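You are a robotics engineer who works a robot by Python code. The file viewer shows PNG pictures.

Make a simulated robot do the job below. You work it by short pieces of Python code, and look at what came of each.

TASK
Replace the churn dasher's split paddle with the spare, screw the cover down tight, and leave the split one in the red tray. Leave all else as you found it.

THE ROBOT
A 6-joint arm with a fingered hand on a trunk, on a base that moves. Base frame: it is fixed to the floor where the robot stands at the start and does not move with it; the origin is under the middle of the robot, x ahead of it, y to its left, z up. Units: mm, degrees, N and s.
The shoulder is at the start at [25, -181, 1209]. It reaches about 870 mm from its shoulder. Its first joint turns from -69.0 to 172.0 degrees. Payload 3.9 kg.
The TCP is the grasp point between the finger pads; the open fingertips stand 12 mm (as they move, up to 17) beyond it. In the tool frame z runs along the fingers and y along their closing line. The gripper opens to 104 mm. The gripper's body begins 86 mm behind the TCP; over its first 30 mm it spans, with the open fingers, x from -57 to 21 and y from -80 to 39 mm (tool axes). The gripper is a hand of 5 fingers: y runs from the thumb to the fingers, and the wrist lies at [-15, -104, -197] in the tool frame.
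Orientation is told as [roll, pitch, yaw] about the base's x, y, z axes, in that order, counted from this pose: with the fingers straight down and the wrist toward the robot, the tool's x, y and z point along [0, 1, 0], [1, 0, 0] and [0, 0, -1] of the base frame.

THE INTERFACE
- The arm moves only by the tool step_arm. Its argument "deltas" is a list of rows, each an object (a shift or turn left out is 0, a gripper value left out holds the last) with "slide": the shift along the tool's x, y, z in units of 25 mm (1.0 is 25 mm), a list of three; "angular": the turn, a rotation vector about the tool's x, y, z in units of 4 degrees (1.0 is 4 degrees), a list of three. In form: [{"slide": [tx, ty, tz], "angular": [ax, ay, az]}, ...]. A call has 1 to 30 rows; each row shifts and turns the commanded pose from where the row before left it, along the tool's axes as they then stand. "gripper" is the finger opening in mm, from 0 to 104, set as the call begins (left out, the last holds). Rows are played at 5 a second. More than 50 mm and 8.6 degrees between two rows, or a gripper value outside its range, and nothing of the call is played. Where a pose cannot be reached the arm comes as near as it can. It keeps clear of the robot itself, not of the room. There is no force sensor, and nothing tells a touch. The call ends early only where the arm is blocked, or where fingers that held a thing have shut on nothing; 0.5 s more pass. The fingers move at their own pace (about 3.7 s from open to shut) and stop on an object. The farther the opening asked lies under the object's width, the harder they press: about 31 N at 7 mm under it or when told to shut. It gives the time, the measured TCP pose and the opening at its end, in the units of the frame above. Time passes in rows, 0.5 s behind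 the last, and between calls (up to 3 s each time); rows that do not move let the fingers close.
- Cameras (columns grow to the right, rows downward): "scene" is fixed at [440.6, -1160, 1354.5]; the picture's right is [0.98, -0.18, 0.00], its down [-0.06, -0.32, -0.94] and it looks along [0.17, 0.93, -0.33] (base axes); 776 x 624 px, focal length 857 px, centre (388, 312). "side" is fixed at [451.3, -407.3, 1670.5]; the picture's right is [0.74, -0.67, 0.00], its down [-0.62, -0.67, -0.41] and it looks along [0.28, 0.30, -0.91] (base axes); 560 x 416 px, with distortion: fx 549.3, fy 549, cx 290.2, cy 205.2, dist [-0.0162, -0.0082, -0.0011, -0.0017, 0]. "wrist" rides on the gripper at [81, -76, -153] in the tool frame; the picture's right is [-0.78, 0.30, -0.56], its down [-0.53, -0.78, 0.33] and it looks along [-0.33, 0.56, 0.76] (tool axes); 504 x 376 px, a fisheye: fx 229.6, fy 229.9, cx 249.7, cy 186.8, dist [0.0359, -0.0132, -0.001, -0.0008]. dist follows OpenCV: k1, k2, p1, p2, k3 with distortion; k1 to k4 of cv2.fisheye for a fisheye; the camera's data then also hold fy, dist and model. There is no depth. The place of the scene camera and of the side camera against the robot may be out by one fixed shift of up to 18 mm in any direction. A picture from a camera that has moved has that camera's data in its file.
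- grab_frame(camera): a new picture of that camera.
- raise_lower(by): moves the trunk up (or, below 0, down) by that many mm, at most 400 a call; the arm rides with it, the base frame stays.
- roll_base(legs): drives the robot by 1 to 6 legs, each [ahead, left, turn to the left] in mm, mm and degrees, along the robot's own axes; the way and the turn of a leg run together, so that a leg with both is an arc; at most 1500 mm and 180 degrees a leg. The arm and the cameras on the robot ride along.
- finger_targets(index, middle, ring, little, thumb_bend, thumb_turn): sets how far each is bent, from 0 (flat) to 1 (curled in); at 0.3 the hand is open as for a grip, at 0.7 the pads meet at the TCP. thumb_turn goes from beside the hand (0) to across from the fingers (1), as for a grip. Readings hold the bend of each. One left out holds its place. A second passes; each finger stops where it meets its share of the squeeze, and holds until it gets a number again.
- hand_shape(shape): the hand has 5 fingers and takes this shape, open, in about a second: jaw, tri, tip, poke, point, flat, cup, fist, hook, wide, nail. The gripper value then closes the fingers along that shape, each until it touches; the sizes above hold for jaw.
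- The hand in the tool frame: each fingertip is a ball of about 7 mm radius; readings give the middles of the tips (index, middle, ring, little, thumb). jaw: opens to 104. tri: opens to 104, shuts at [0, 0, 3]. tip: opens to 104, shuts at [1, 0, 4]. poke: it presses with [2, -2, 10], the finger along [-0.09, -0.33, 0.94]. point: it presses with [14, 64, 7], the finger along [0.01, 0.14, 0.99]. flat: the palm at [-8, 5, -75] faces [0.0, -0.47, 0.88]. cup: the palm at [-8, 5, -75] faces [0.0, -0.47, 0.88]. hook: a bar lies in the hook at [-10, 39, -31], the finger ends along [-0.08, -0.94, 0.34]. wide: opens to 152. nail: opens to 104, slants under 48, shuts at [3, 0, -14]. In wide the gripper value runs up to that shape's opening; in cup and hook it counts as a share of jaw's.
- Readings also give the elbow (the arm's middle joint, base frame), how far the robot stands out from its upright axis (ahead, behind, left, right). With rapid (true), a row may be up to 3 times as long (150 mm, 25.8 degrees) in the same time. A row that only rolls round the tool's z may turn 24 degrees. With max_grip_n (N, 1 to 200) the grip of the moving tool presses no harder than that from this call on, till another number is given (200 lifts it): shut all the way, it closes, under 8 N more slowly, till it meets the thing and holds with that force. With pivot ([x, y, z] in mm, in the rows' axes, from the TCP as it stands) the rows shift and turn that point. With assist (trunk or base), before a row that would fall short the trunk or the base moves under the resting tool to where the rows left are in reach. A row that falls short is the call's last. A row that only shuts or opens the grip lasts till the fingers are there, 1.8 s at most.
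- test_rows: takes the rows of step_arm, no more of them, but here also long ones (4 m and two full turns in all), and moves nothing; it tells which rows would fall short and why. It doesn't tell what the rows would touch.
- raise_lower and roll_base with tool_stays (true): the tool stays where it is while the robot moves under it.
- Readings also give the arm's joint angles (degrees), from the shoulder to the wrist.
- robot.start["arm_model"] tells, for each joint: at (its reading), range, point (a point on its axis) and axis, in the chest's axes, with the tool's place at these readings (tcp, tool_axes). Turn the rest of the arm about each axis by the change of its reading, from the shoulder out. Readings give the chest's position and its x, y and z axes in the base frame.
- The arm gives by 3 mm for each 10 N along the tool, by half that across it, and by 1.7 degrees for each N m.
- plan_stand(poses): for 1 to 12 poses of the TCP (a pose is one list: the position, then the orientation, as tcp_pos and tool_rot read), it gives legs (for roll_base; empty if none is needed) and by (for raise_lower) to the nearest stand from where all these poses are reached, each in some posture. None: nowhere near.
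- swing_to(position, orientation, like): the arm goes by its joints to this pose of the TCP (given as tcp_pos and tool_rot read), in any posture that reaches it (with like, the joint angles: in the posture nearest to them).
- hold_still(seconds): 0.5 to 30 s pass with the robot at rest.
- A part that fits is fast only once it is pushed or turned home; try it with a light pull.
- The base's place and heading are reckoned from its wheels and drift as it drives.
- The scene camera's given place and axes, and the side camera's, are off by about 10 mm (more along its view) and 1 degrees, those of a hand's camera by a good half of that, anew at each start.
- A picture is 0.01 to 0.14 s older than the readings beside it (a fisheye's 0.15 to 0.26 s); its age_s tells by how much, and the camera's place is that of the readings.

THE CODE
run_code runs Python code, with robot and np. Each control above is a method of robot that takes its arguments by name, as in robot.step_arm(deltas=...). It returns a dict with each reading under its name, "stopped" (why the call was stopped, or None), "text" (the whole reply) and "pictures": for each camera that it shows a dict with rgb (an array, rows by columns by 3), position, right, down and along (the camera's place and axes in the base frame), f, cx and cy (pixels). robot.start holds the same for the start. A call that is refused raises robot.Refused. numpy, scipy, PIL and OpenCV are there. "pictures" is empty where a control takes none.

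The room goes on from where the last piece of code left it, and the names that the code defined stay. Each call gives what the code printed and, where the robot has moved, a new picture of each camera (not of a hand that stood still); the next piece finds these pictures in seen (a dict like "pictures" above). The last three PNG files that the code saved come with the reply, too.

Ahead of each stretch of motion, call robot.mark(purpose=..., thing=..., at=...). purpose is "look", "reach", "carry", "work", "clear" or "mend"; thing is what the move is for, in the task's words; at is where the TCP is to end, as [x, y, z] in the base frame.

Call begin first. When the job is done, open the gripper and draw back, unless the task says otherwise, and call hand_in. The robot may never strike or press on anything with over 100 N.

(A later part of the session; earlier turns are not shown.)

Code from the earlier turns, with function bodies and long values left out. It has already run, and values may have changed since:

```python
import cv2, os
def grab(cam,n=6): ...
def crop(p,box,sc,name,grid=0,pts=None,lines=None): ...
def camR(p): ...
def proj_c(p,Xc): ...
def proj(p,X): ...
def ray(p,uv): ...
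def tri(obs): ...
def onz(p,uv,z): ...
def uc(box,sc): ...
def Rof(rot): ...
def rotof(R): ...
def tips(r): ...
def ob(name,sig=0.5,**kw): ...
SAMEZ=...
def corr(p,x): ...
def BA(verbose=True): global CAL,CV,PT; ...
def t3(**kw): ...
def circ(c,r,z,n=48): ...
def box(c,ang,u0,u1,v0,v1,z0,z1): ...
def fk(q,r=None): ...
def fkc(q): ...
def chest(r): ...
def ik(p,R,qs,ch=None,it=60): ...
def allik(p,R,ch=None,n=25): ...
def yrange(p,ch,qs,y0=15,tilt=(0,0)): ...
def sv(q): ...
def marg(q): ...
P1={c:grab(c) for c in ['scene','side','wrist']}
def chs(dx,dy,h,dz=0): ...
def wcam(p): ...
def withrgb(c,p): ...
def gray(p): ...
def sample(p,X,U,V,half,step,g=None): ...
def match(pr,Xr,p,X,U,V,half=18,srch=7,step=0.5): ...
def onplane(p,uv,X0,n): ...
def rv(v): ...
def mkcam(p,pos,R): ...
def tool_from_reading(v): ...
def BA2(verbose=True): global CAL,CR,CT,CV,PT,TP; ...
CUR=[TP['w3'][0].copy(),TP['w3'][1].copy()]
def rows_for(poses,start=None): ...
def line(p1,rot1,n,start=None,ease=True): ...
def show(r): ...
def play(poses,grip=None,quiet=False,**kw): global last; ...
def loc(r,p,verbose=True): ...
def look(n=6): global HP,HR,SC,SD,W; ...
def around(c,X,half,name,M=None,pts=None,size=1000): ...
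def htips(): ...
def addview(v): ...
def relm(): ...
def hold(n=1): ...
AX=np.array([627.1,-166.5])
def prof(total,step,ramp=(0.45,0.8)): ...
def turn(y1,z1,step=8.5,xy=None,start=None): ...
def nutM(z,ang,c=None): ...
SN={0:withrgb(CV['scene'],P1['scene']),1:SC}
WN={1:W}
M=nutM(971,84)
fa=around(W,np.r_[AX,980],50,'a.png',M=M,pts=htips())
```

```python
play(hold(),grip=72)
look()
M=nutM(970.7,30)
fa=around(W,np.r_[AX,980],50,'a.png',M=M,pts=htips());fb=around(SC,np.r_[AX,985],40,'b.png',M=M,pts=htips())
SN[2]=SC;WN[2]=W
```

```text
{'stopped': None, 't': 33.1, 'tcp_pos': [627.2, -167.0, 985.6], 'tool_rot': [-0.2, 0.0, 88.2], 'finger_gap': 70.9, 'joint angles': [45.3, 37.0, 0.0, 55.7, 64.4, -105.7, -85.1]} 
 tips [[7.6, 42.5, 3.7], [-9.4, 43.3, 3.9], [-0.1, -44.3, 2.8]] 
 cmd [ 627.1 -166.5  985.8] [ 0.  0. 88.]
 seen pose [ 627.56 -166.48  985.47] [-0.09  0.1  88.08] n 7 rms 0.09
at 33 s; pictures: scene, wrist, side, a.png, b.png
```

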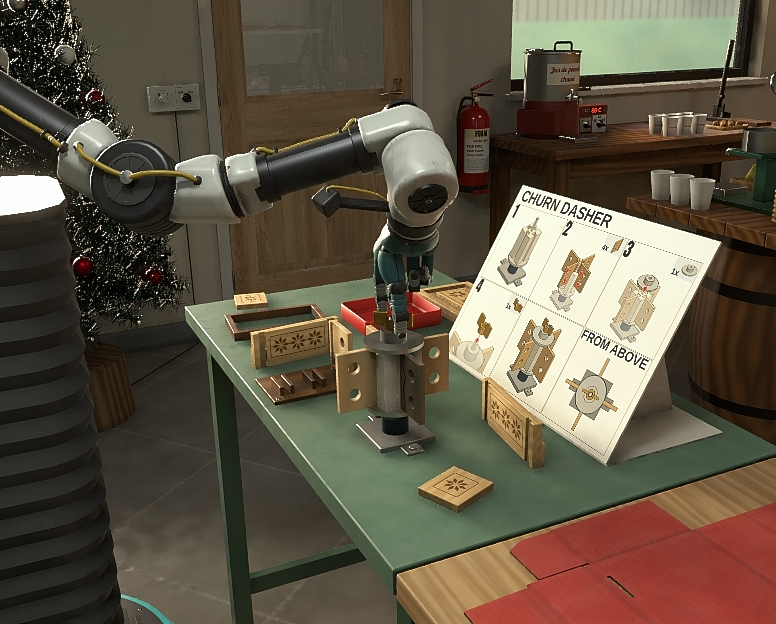

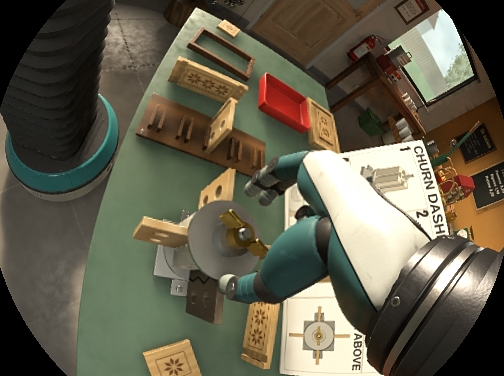

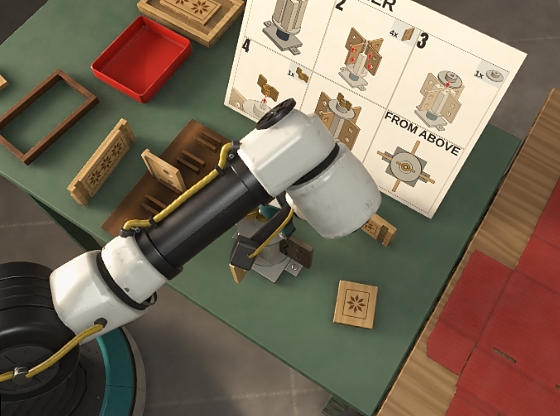

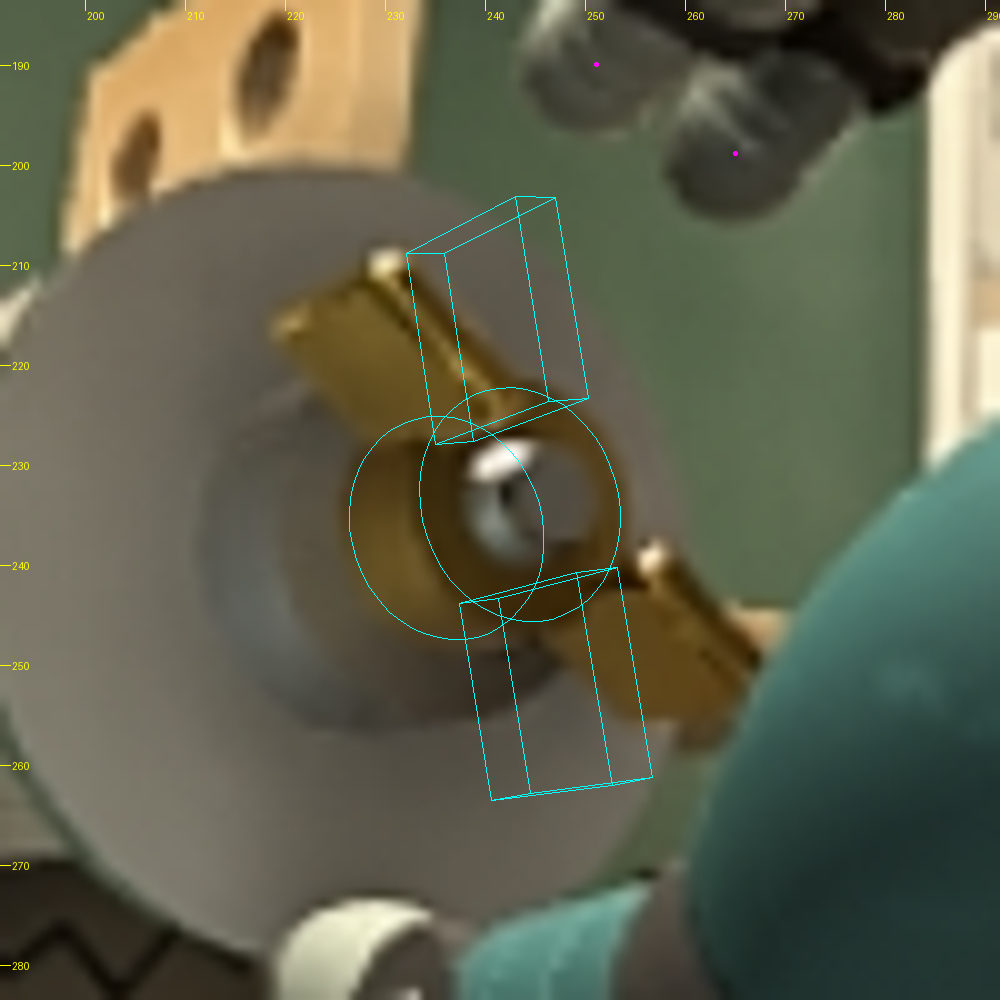

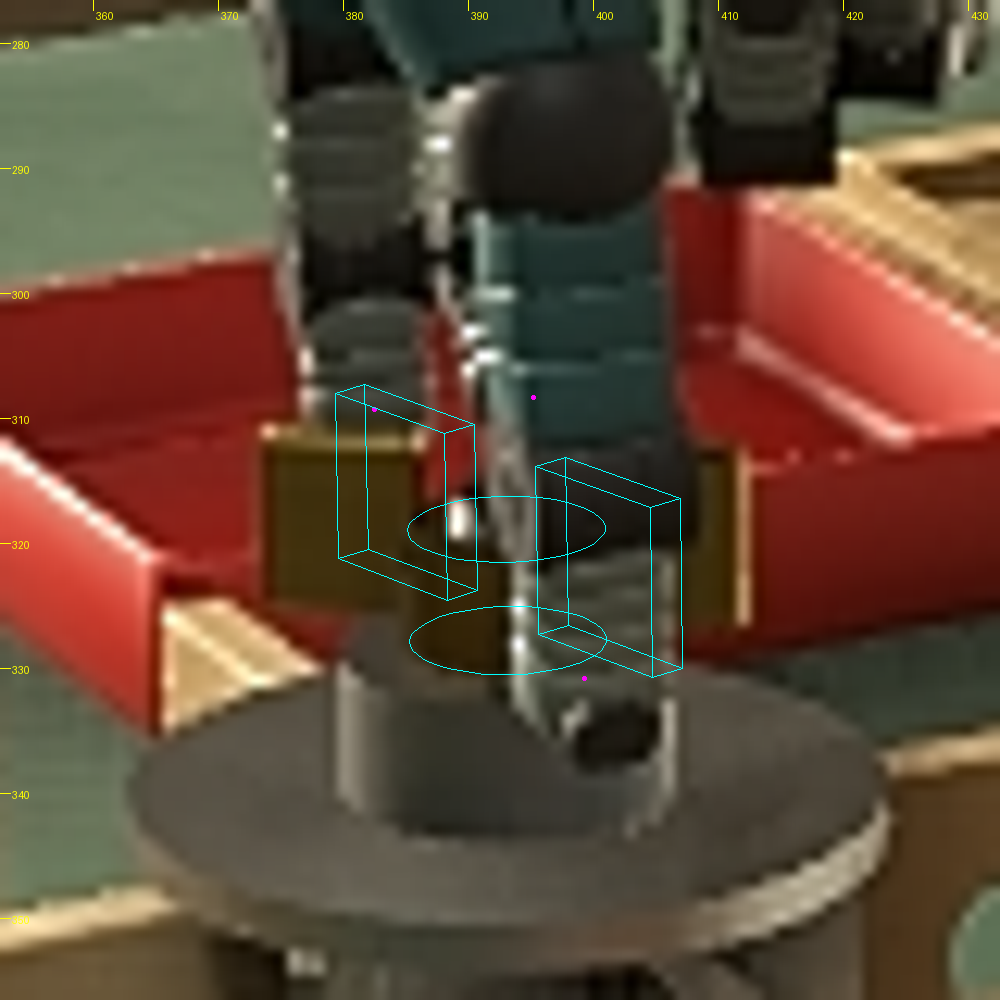

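```python
BA2(False);relm();print(PT['stud'],np.mean([PT[k] for k in SAMEZ[0]],0))
def stir(a0,a1,yaw1,z1,R=23.5,step=22,lead=True):
    th=np.array(last['fingertips'][4]);p0,Rr=CUR;y0=rotof(Rr)[2];t0=(p0+Rr@th)[:2]-AX
    out=[];ang=a0+(a1-a0)*prof(a1-a0,step,ramp=(0.6,))
    pts=[R*np.array([np.cos(np.radians(a)),np.sin(np.radians(a))]) for a in np.r_[a0,ang]]
    pts=([t0+(pts[0]-t0)*f for f in(.35,.75)]+pts) if lead else pts[1:]
    n=len(pts)
    for i,q in enumerate(pts):
        a=(i+1)/n;Rn=Rof([0,0,y0+(yaw1-y0)*a]);out.append((np.r_[AX+q-(Rn@th)[:2],p0[2]+(z1-p0[2])*a],Rn))
    return out
robot.mark(purpose='work',thing="wing nut (spin it off)",at=[665,-177,987])
play(stir(288,618,15,987))
look()
M=nutM(973,15)
fa=around(W,np.r_[AX,980],50,'a.png',M=M,pts=htips());fb=around(SC,np.r_[AX,985],40,'b.png',M=M,pts=htips())
around(withrgb(CV['scene'],P1['scene']),np.r_[AX,985],40,'c.png',M=nutM(969.3,15))
SN[3]=SC;WN[3]=W
```

```text
cost 77.17549767385337 [-3.5  10.53 -8.11 -0.04  0.03  1.09  5.64  2.83 10.84 -0.05 -0.09  0.36 -0.63  2.91 -5.06  0.17  0.19  0.31 -0.95  0.01 -0.21] [3.74 1.65 3.11 0.09 0.19 0.1  1.81 1.52 1.95 0.1  0.13 0.18 0.55 0.56 0.6  0.12 0.1  0.16 1.07 1.27 0.09]
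w0 [ 474.53 -325.61 1065.71] [ 0.17  0.1  -0.3 ] reading [476.9, -322.9, 1065.3] [0.2, 0.1, 0.0]
w1 [ 474.18 -326.16 1183.89] [ 0.31  0.04 -0.21] reading [476.3, -325.3, 1184.0] [0.3, 0.1, 0.0]
w2 [ 575.69  -51.73 1185.19] [ 0.08  0.06 12.89] reading [575.4, -51.1, 1185.4] [0.1, 0.0, 13.0]
w3 [ 626.9  -162.01 1059.86] [ 0.24  0.13 14.9 ] reading [628.4, -161.3, 1060.6] [0.2, 0.0, 14.9]
w4 [ 626.62 -166.27  990.49] [-0.03  0.11 14.94] reading [625.6, -166.8, 989.9] [-0.1, 0.2, 14.9]
w5 [ 628.67 -165.94  982.76] [-0.34  0.07 88.26] reading [628.4, -166.0, 982.8] [-0.5, 0.1, 88.4]
w6 [ 627.37 -167.06  983.81] [  0.28  -0.36 -97.83] reading [627.9, -168.0, 983.9] [0.2, -0.3, -97.8]
[ 626.34 -167.09  987.8 ] [ 626.63 -166.64  949.33]
{'stopped': None, 't': 37.4, 'tcp_pos': [666.0, -179.1, 988.5], 'tool_rot': [0.0, -0.2, 15.1], 'finger_gap': 73.2, 'joint angles': [23.6, 38.6, 0.0, 85.9, 40.4, -73.2, -4.8]} 
 tips [[7.6, 42.5, 3.7], [-9.4, 43.3, 3.9], [-1.7, -46.6, 3.3]] 
 cmd [ 664.98 -177.92  987.  ] [ 0.  0. 15.]
 seen pose [ 665.26 -178.39  988.14] [ 0.02 -0.14 15.13] n 20 rms 0.09
at 38 s; pictures: scene, wrist, side, a.png, b.png, c.png
```

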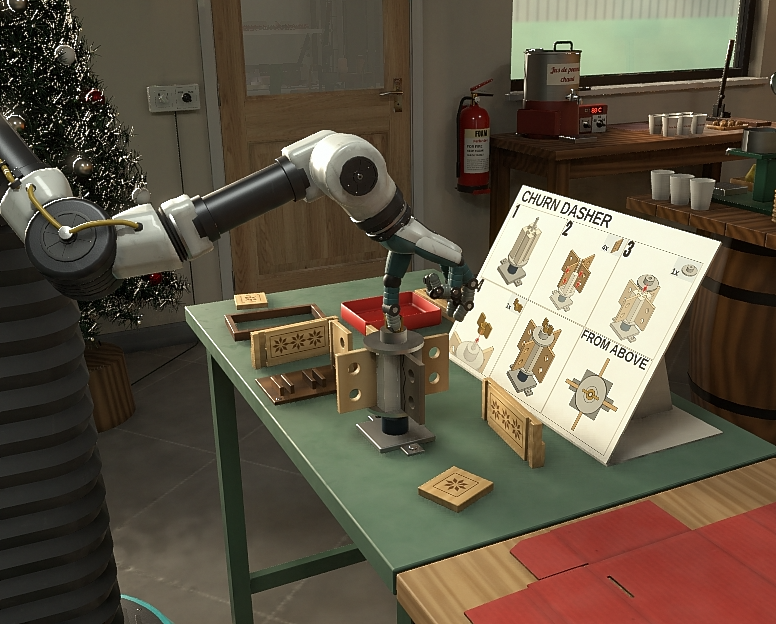

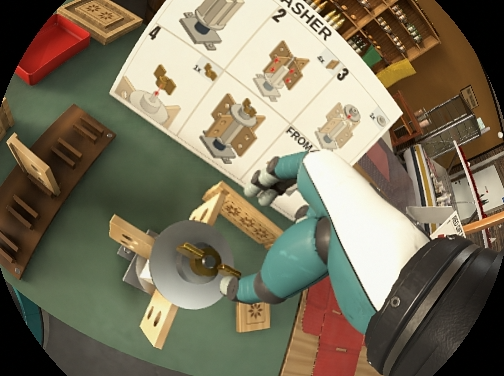

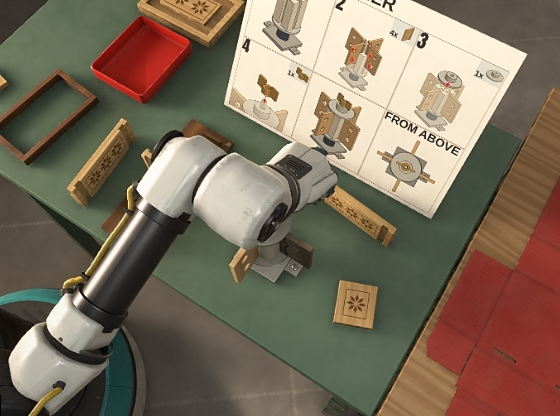

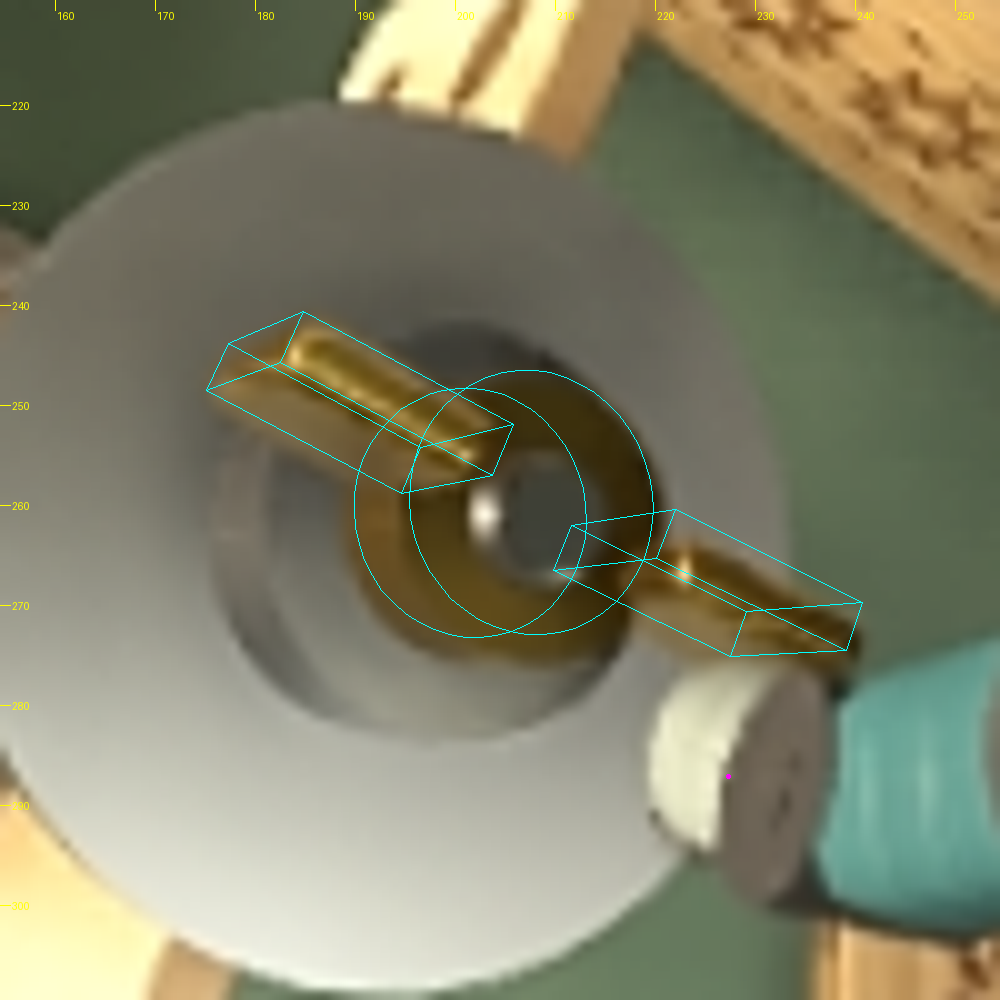

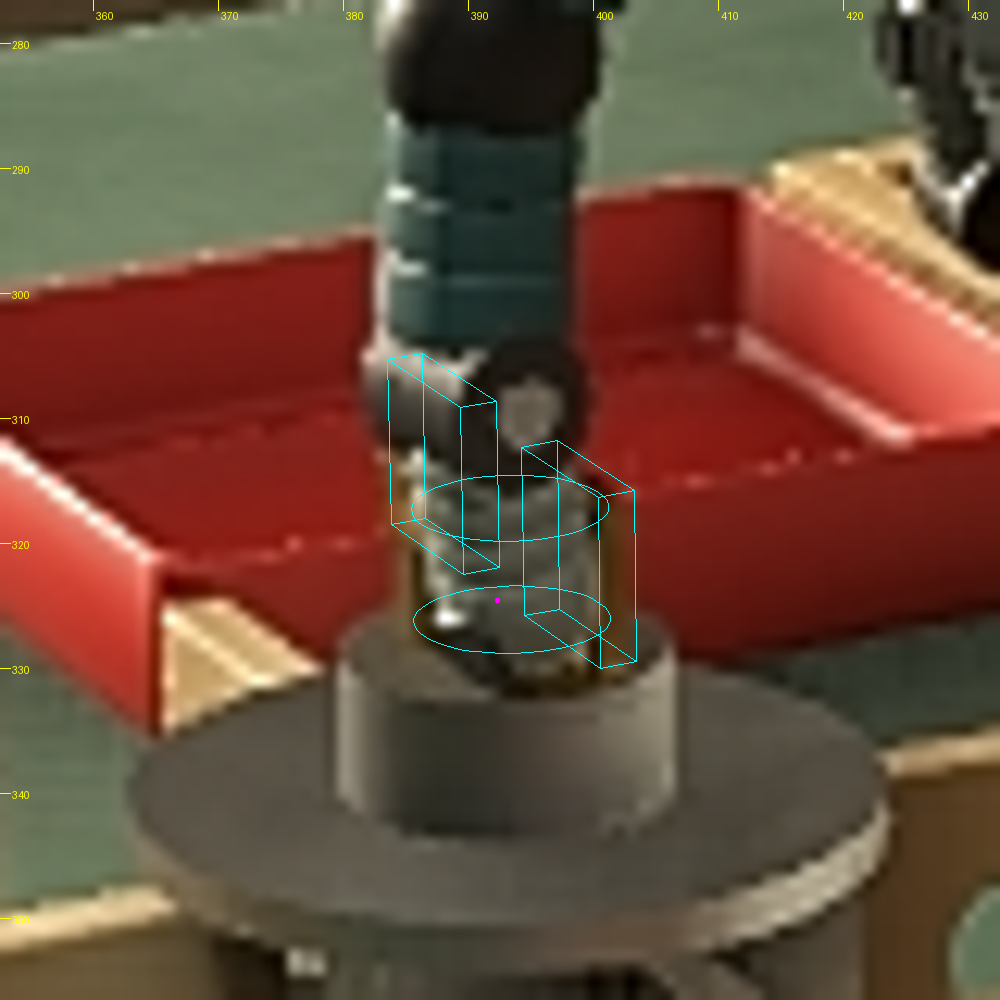

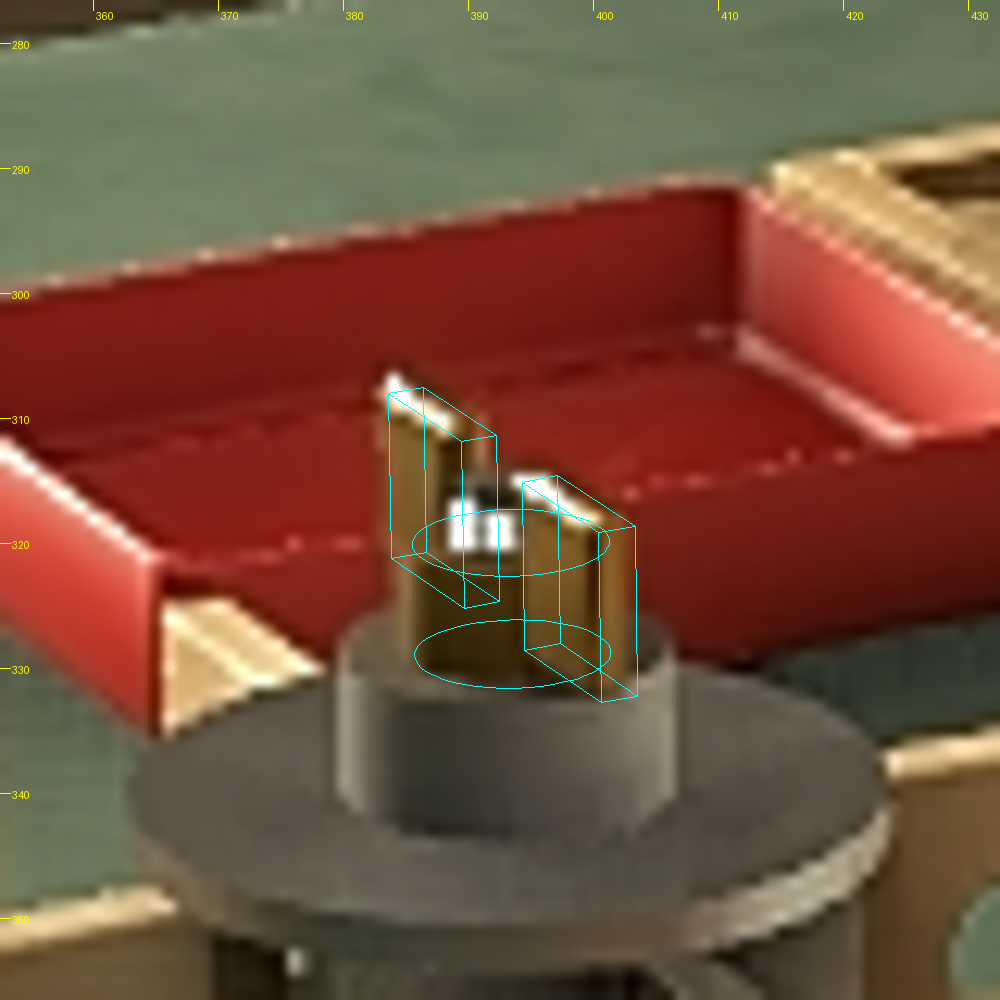

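```python
AX=np.array([626.3,-166.9])
TH=np.array([-0.1,-44.3,2.8])
def stir(a0,a1,yaw1,z1,R=23.5,step=22,lead=True):
    th=TH;p0,Rr=CUR;y0=rotof(Rr)[2];t0=(p0+Rr@th)[:2]-AX
    out=[];ang=a0+(a1-a0)*prof(a1-a0,step,ramp=(0.6,))
    pts=[R*np.array([np.cos(np.radians(a)),np.sin(np.radians(a))]) for a in np.r_[a0,ang]]
    pts=([t0+(pts[0]-t0)*f for f in(.35,.75)]+pts) if lead else pts[1:]
    n=len(pts)
    for i,q in enumerate(pts):
        a=(i+1)/n;Rn=Rof([0,0,y0+(yaw1-y0)*a]);out.append((np.r_[AX+q-(Rn@th)[:2],p0[2]+(z1-p0[2])*a],Rn))
    return out
robot.mark(purpose='work',thing="wing nut (spin it off)",at=[646,-151,989])
play(stir(258,530,15,989))
look()
M=nutM(975,105)
fa=around(W,np.r_[AX,980],50,'a.png',M=M,pts=htips());fb=around(SC,np.r_[AX,985],40,'b.png',M=M,pts=htips())
SN[4]=SC;WN[4]=W
```

```text
{'stopped': None, 't': 41.8, 'tcp_pos': [643.9, -152.0, 989.6], 'tool_rot': [-0.1, -0.2, 15.2], 'finger_gap': 74.1, 'joint angles': [18.9, 37.8, 0.0, 94.5, 38.1, -75.1, 0.7]} 
 tips [[7.6, 42.5, 3.7], [-9.4, 43.3, 3.9], [1.0, -45.7, 3.5]] 
 cmd [ 645.92 -151.26  989.  ] [ 0.  0. 15.]
 seen pose [ 644.23 -150.62  990.03] [-0.03 -0.18 15.14] n 21 rms 0.10
at 42 s; pictures: scene, wrist, side, a.png, b.png
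```

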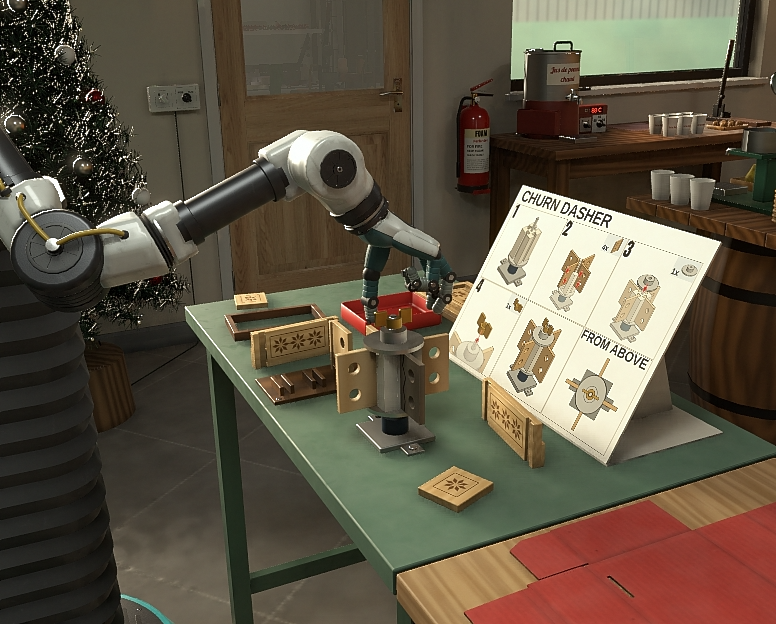

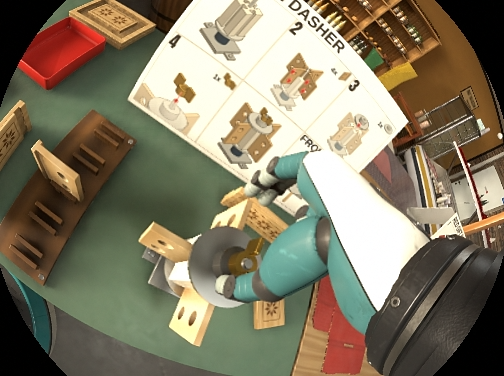

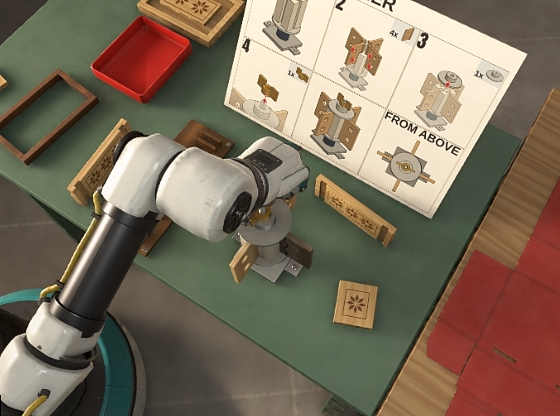

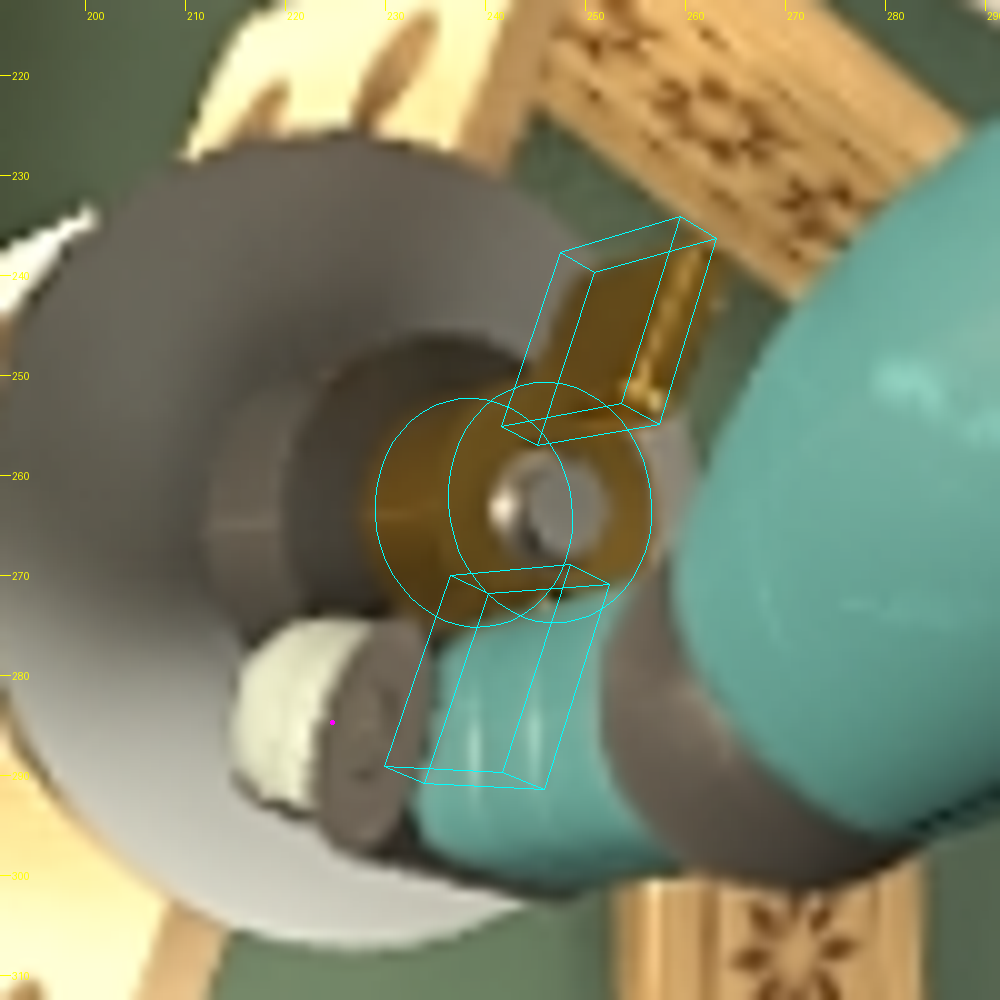

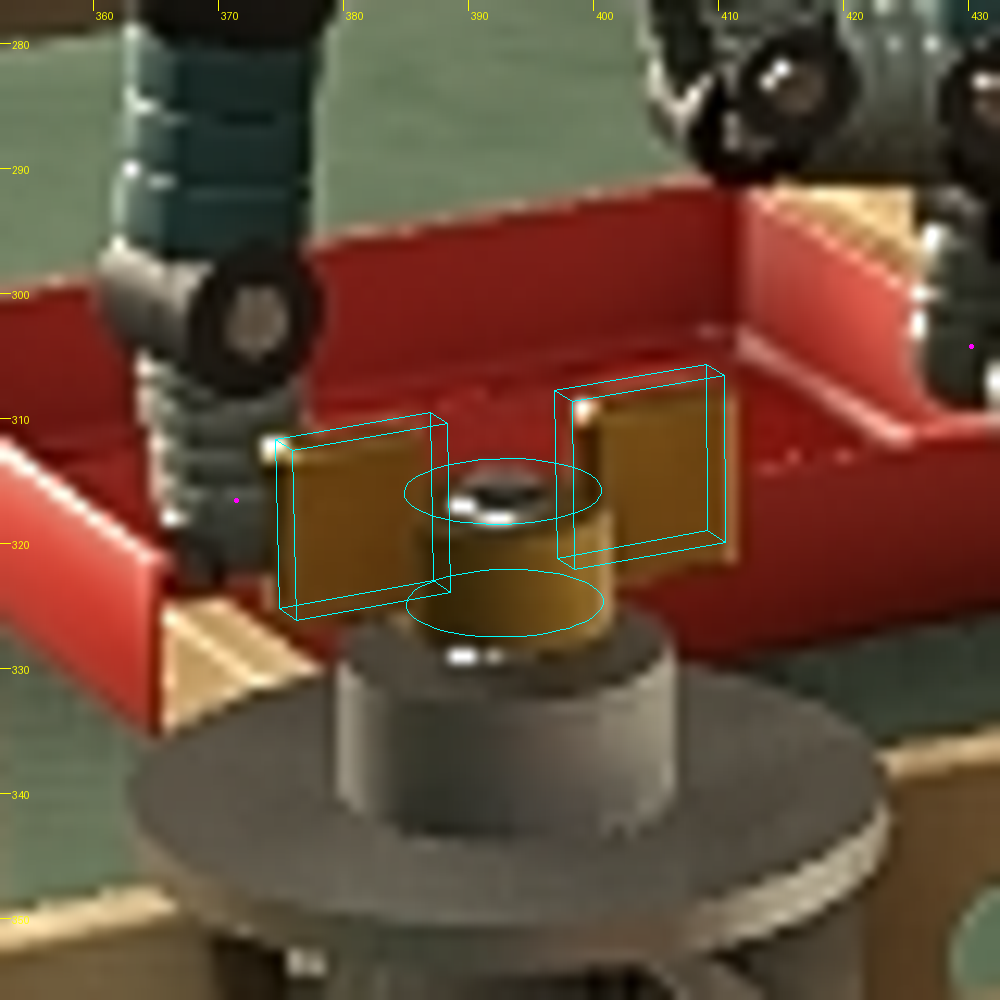

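```python
def shift(pa,pb,bx,srch=14,up=6):
    f=lambda p,b:cv2.resize(p['rgb'][b[1]:b[3],b[0]:b[2]].astype(np.float32),None,fx=up,fy=up,interpolation=cv2.INTER_CUBIC)
    g=lambda im:np.clip((im[...,1]-im[...,2])/(im.sum(2)+30),0,0.2)
    a=g(f(pa,bx));b=g(f(pb,(bx[0]-3,bx[1]-srch,bx[2]+3,bx[3]+srch)))
    m=cv2.matchTemplate(b,a,cv2.TM_CCOEFF_NORMED);j,i=np.unravel_index(m.argmax(),m.shape);return i/up-3,j/up-srch,float(m.max())
mmpx=1/(proj(CV['scene'],np.r_[AX,980])[0,1]-proj(CV['scene'],np.r_[AX,981])[0,1]);print(mmpx)
k=4;prev=0
for i in range(2):
    play(stir(170,530,15,CUR[0][2]+2,lead=False));look();k+=1;SN[k]=SC;WN[k]=W
    du,dv,sc=shift(SN[4],SC,(395,304,415,326));print('rise',-dv*mmpx,du,sc)
    if -dv*mmpx-prev<1.4: break
    prev=-dv*mmpx
M=nutM(974-dv*mmpx,103)
fa=around(W,np.r_[AX,980],50,'a.png',M=M,pts=htips());fb=around(SC,np.r_[AX,985],40,'b.png',pts=htips())
```

```text
1.345215454178507
{'stopped': None, 't': 45.9, 'tcp_pos': [646.4, -152.8, 990.8], 'tool_rot': [-0.1, -0.2, 15.2], 'finger_gap': 72.8, 'joint angles': [19.5, 37.8, 0.0, 93.7, 38.2, -75.1, 0.2]} 
 tips [[7.6, 42.5, 3.7], [-9.4, 43.3, 3.9], [1.3, -45.0, 2.7]] 
 cmd [ 645.92 -151.26  991.  ] [ 0.  0. 15.]
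 seen pose [ 646.39 -152.36  990.76] [-0.02 -0.1  15.09] n 21 rms 0.08
rise 2.2420257569641775 -0.5 0.9613216519355774
{'stopped': None, 't': 50.3, 'tcp_pos': [644.1, -152.4, 994.2], 'tool_rot': [-0.1, -0.2, 15.1], 'finger_gap': 72.0, 'joint angles': [19.1, 38.2, 0.0, 94.7, 38.5, -75.5, 0.7]} 
 tips [[7.6, 42.5, 3.7], [-9.4, 43.3, 3.9], [1.2, -43.7, 2.9]] 
 cmd [ 645.92 -151.26  993.  ] [ 0.  0. 15.]
 seen pose [ 643.96 -151.62  993.83] [-0.02 -0.14 15.21] n 21 rms 0.08
rise 3.138836059749851 -0.6666666666666665 0.9664195775985718
at 50 s; pictures: scene, wrist, side, a.png, b.png
```

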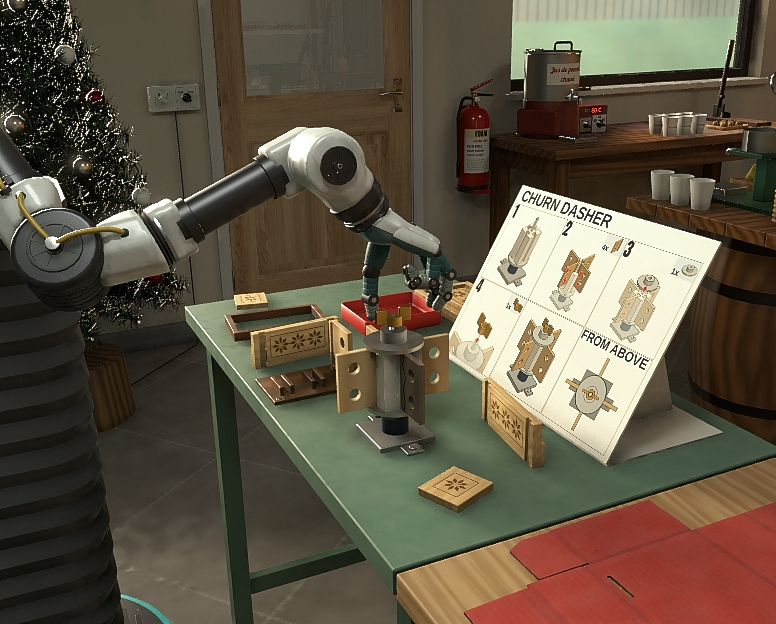

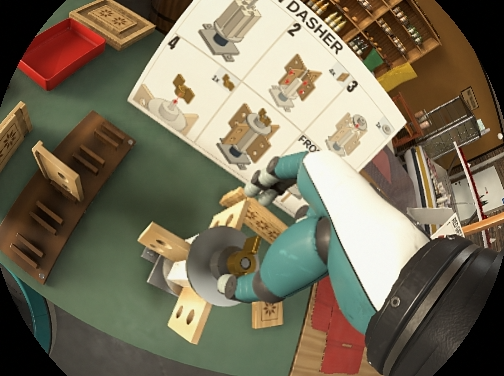

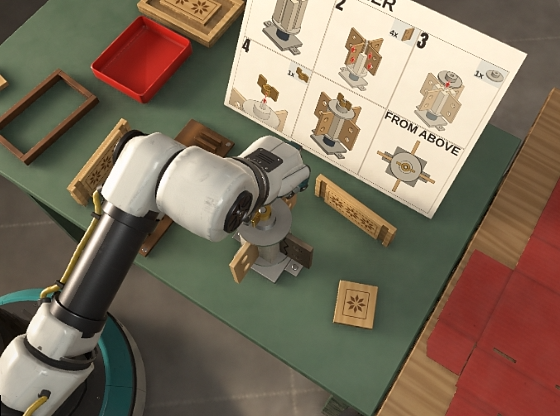

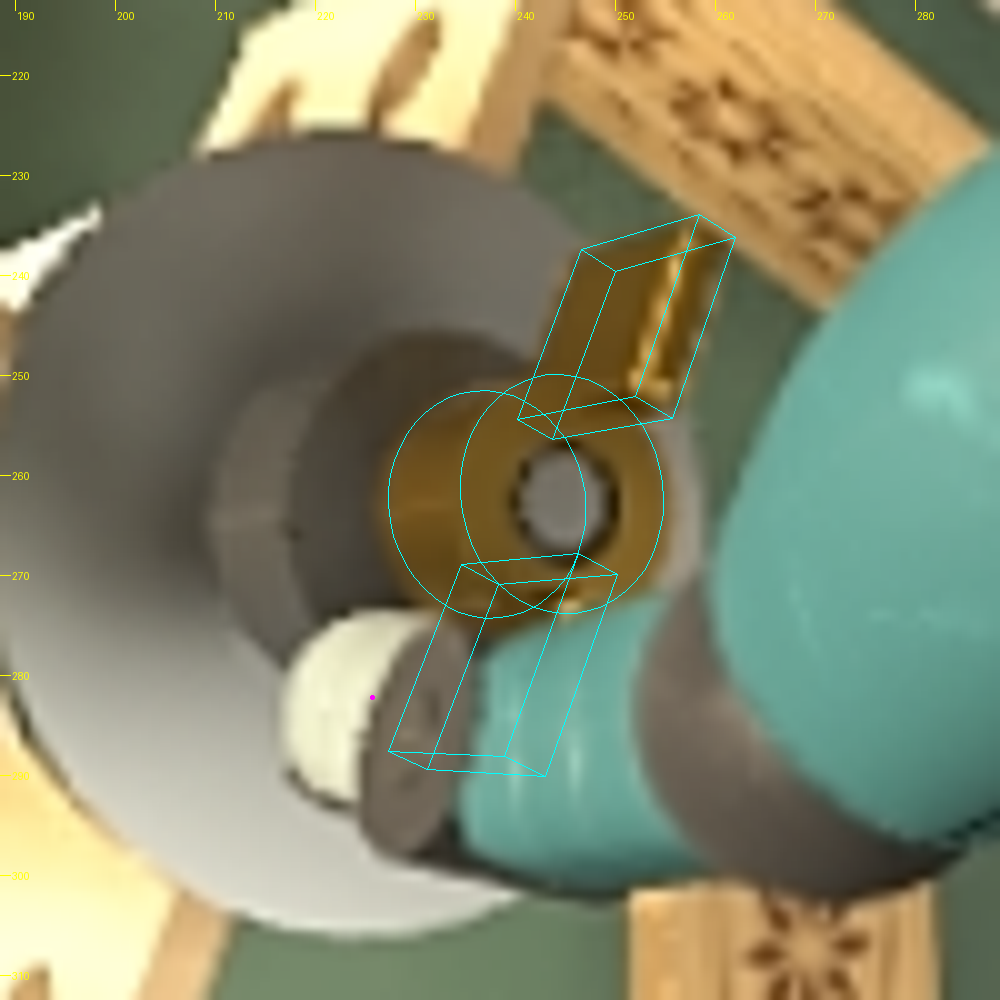

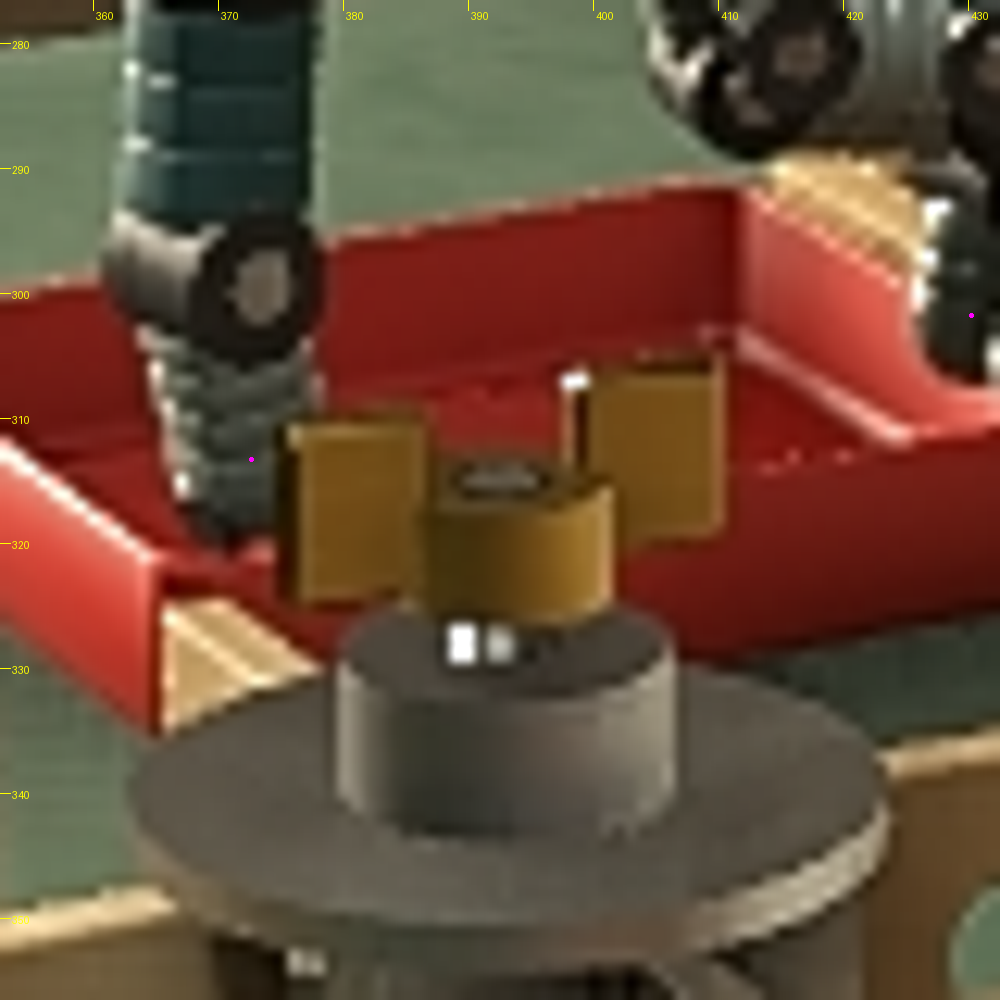

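```python
def nutmask(p,bx=(376,285,416,334)):
    im=p['rgb'][bx[1]:bx[3],bx[0]:bx[2]].astype(np.float32);im=cv2.resize(im,None,fx=6,fy=6,interpolation=cv2.INTER_CUBIC)
    R_,G_,B_=im[...,0],im[...,1],im[...,2]
    return (G_>0.45*R_)&(G_<0.9*R_)&(B_<0.55*G_)
def nutv(p):
    m=nutmask(p);o=[]
    for c0,c1 in((378,383),(402,408)):
        ys,xs=np.nonzero(m[:,(c0-376)*6:(c1-376)*6]);o.append(ys.mean()/6+285)
    return np.mean(o)
print([round((nutv(SN[4])-nutv(SN[i]))*mmpx,2) for i in(4,5,6)])
robot.mark(purpose='work',thing="wing nut (spin it off)",at=[646,-151,997])
play(stir(170,890,15,994.5,lead=False,step=25));look();k+=1;SN[k]=SC;WN[k]=W
print([round((nutv(SN[4])-nutv(SN[i]))*mmpx,2) for i in range(4,k+1)])
fa=around(W,np.r_[AX,980],50,'a.png',pts=htips());fb=around(SC,np.r_[AX,985],40,'b.png',pts=htips())
```

```text
[np.float64(0.0), np.float64(1.63), np.float64(2.81)]
{'stopped': None, 't': 56.7, 'tcp_pos': [646.4, -151.8, 996.1], 'tool_rot': [-0.1, -0.2, 15.1], 'finger_gap': 72.1, 'joint angles': [19.7, 37.9, 0.0, 94.2, 38.3, -75.7, 0.4]} 
 tips [[7.6, 42.5, 3.7], [-9.4, 43.3, 3.9], [0.0, -43.9, 3.4]] 
 cmd [ 645.92 -151.26  994.5 ] [ 0.  0. 15.]
 seen pose [ 647.19 -148.66  994.72] [-0.06 -0.16 15.18] n 20 rms 0.10
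[np.float64(0.0), np.float64(1.63), np.float64(2.81), np.float64(3.25)]
at 57 s; pictures: scene, wrist, side, a.png, b.png
```

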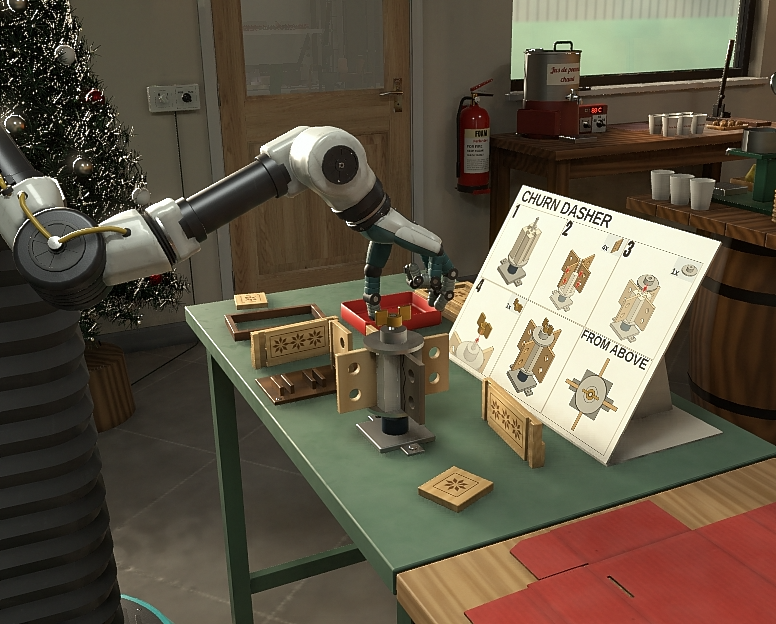

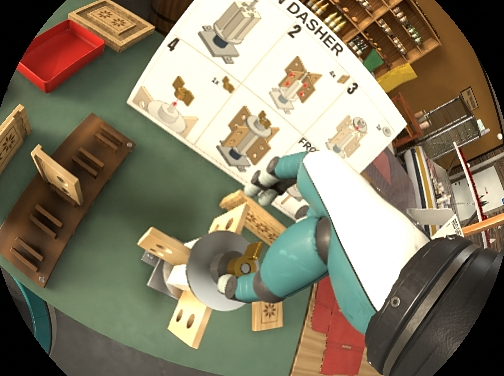

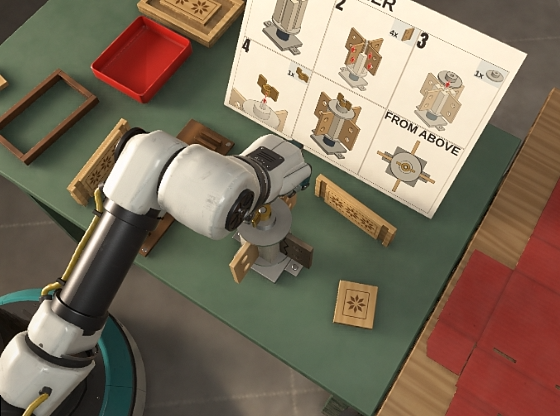

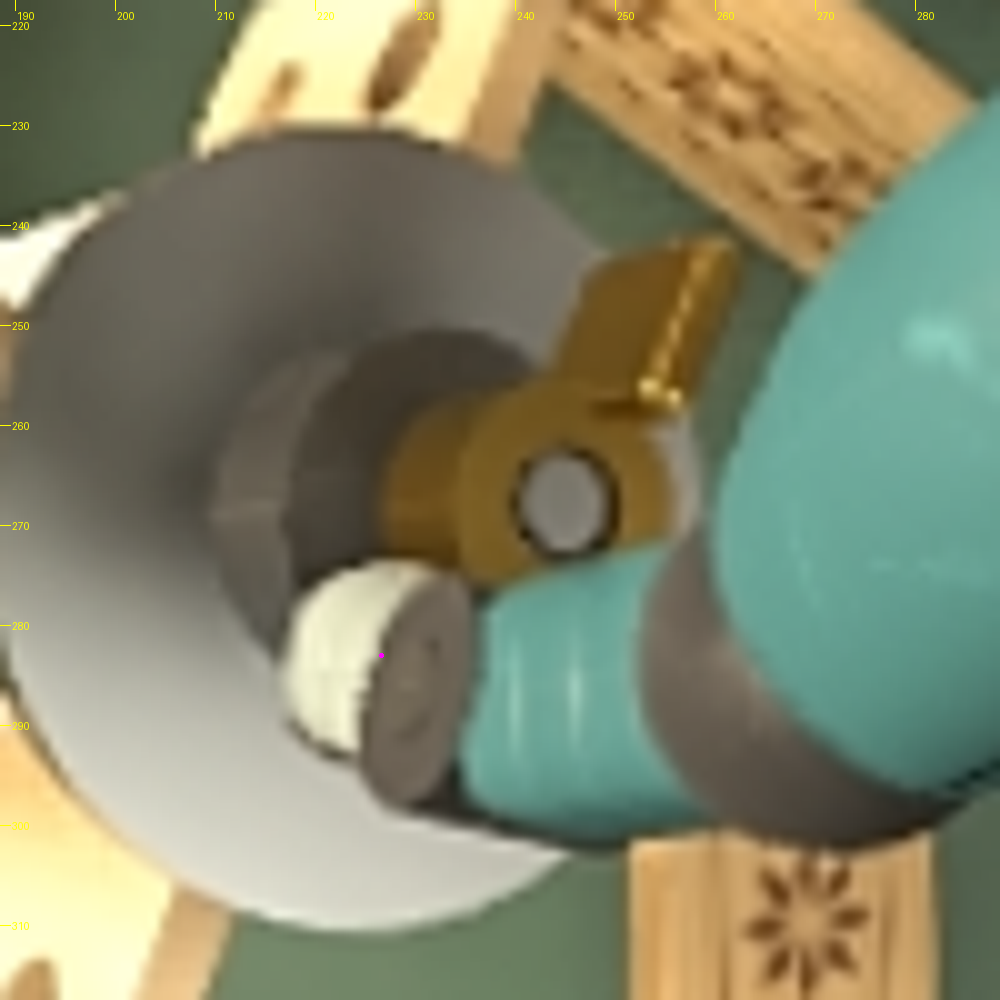

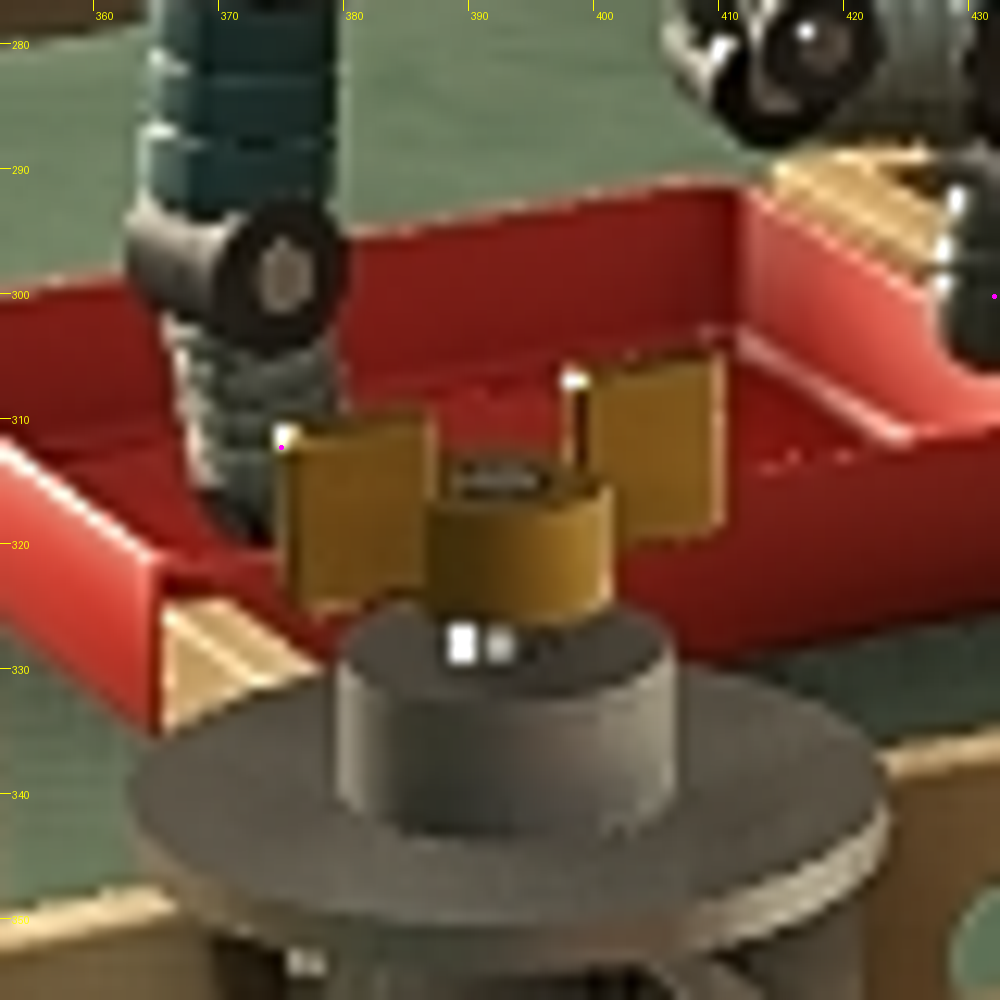

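```python
robot.mark(purpose='reach',thing="wing nut",at=[626.3,-166.9,987.3])
ps=stir(170,254,15,992,lead=False)
ps+=line([*AX,987.3],[0,0,15],4,start=ps[-1])
play(ps)
play(hold(),grip=32)
look()
M=nutM(976,15)
fa=around(W,np.r_[AX,980],50,'a.png',M=M,pts=htips());fb=around(SC,np.r_[AX,985],40,'b.png',M=M,pts=htips())
```

```text
{'stopped': None, 't': 58.9, 'tcp_pos': [627.6, -169.3, 987.2], 'tool_rot': [-0.1, -0.2, 15.1], 'finger_gap': 72.1, 'joint angles': [13.9, 43.2, 0.0, 97.4, 42.4, -71.9, 3.0]} 
 tips [[7.6, 42.5, 3.7], [-9.4, 43.3, 3.9], [0.0, -43.9, 3.4]] 
 cmd [ 626.3 -166.9  987.3] [ 0.  0. 15.]
{'stopped': None, 't': 60.5, 'tcp_pos': [627.4, -169.4, 987.4], 'tool_rot': [-0.1, -0.2, 15.1], 'finger_gap': 30.6, 'joint angles': [13.9, 43.2, 0.0, 97.4, 42.5, -72.0, 3.0]} 
 tips [[8.0, 21.8, 4.4], [-9.2, 23.7, 4.7], [0.1, -23.5, 3.4]] 
 cmd [ 626.3 -166.9  987.3] [ 0.  0. 15.]
 seen pose [ 627.27 -168.03  987.92] [-0.02 -0.17 15.2 ] n 21 rms 0.08
at 60 s; pictures: scene, wrist, side, a.png, b.png
```

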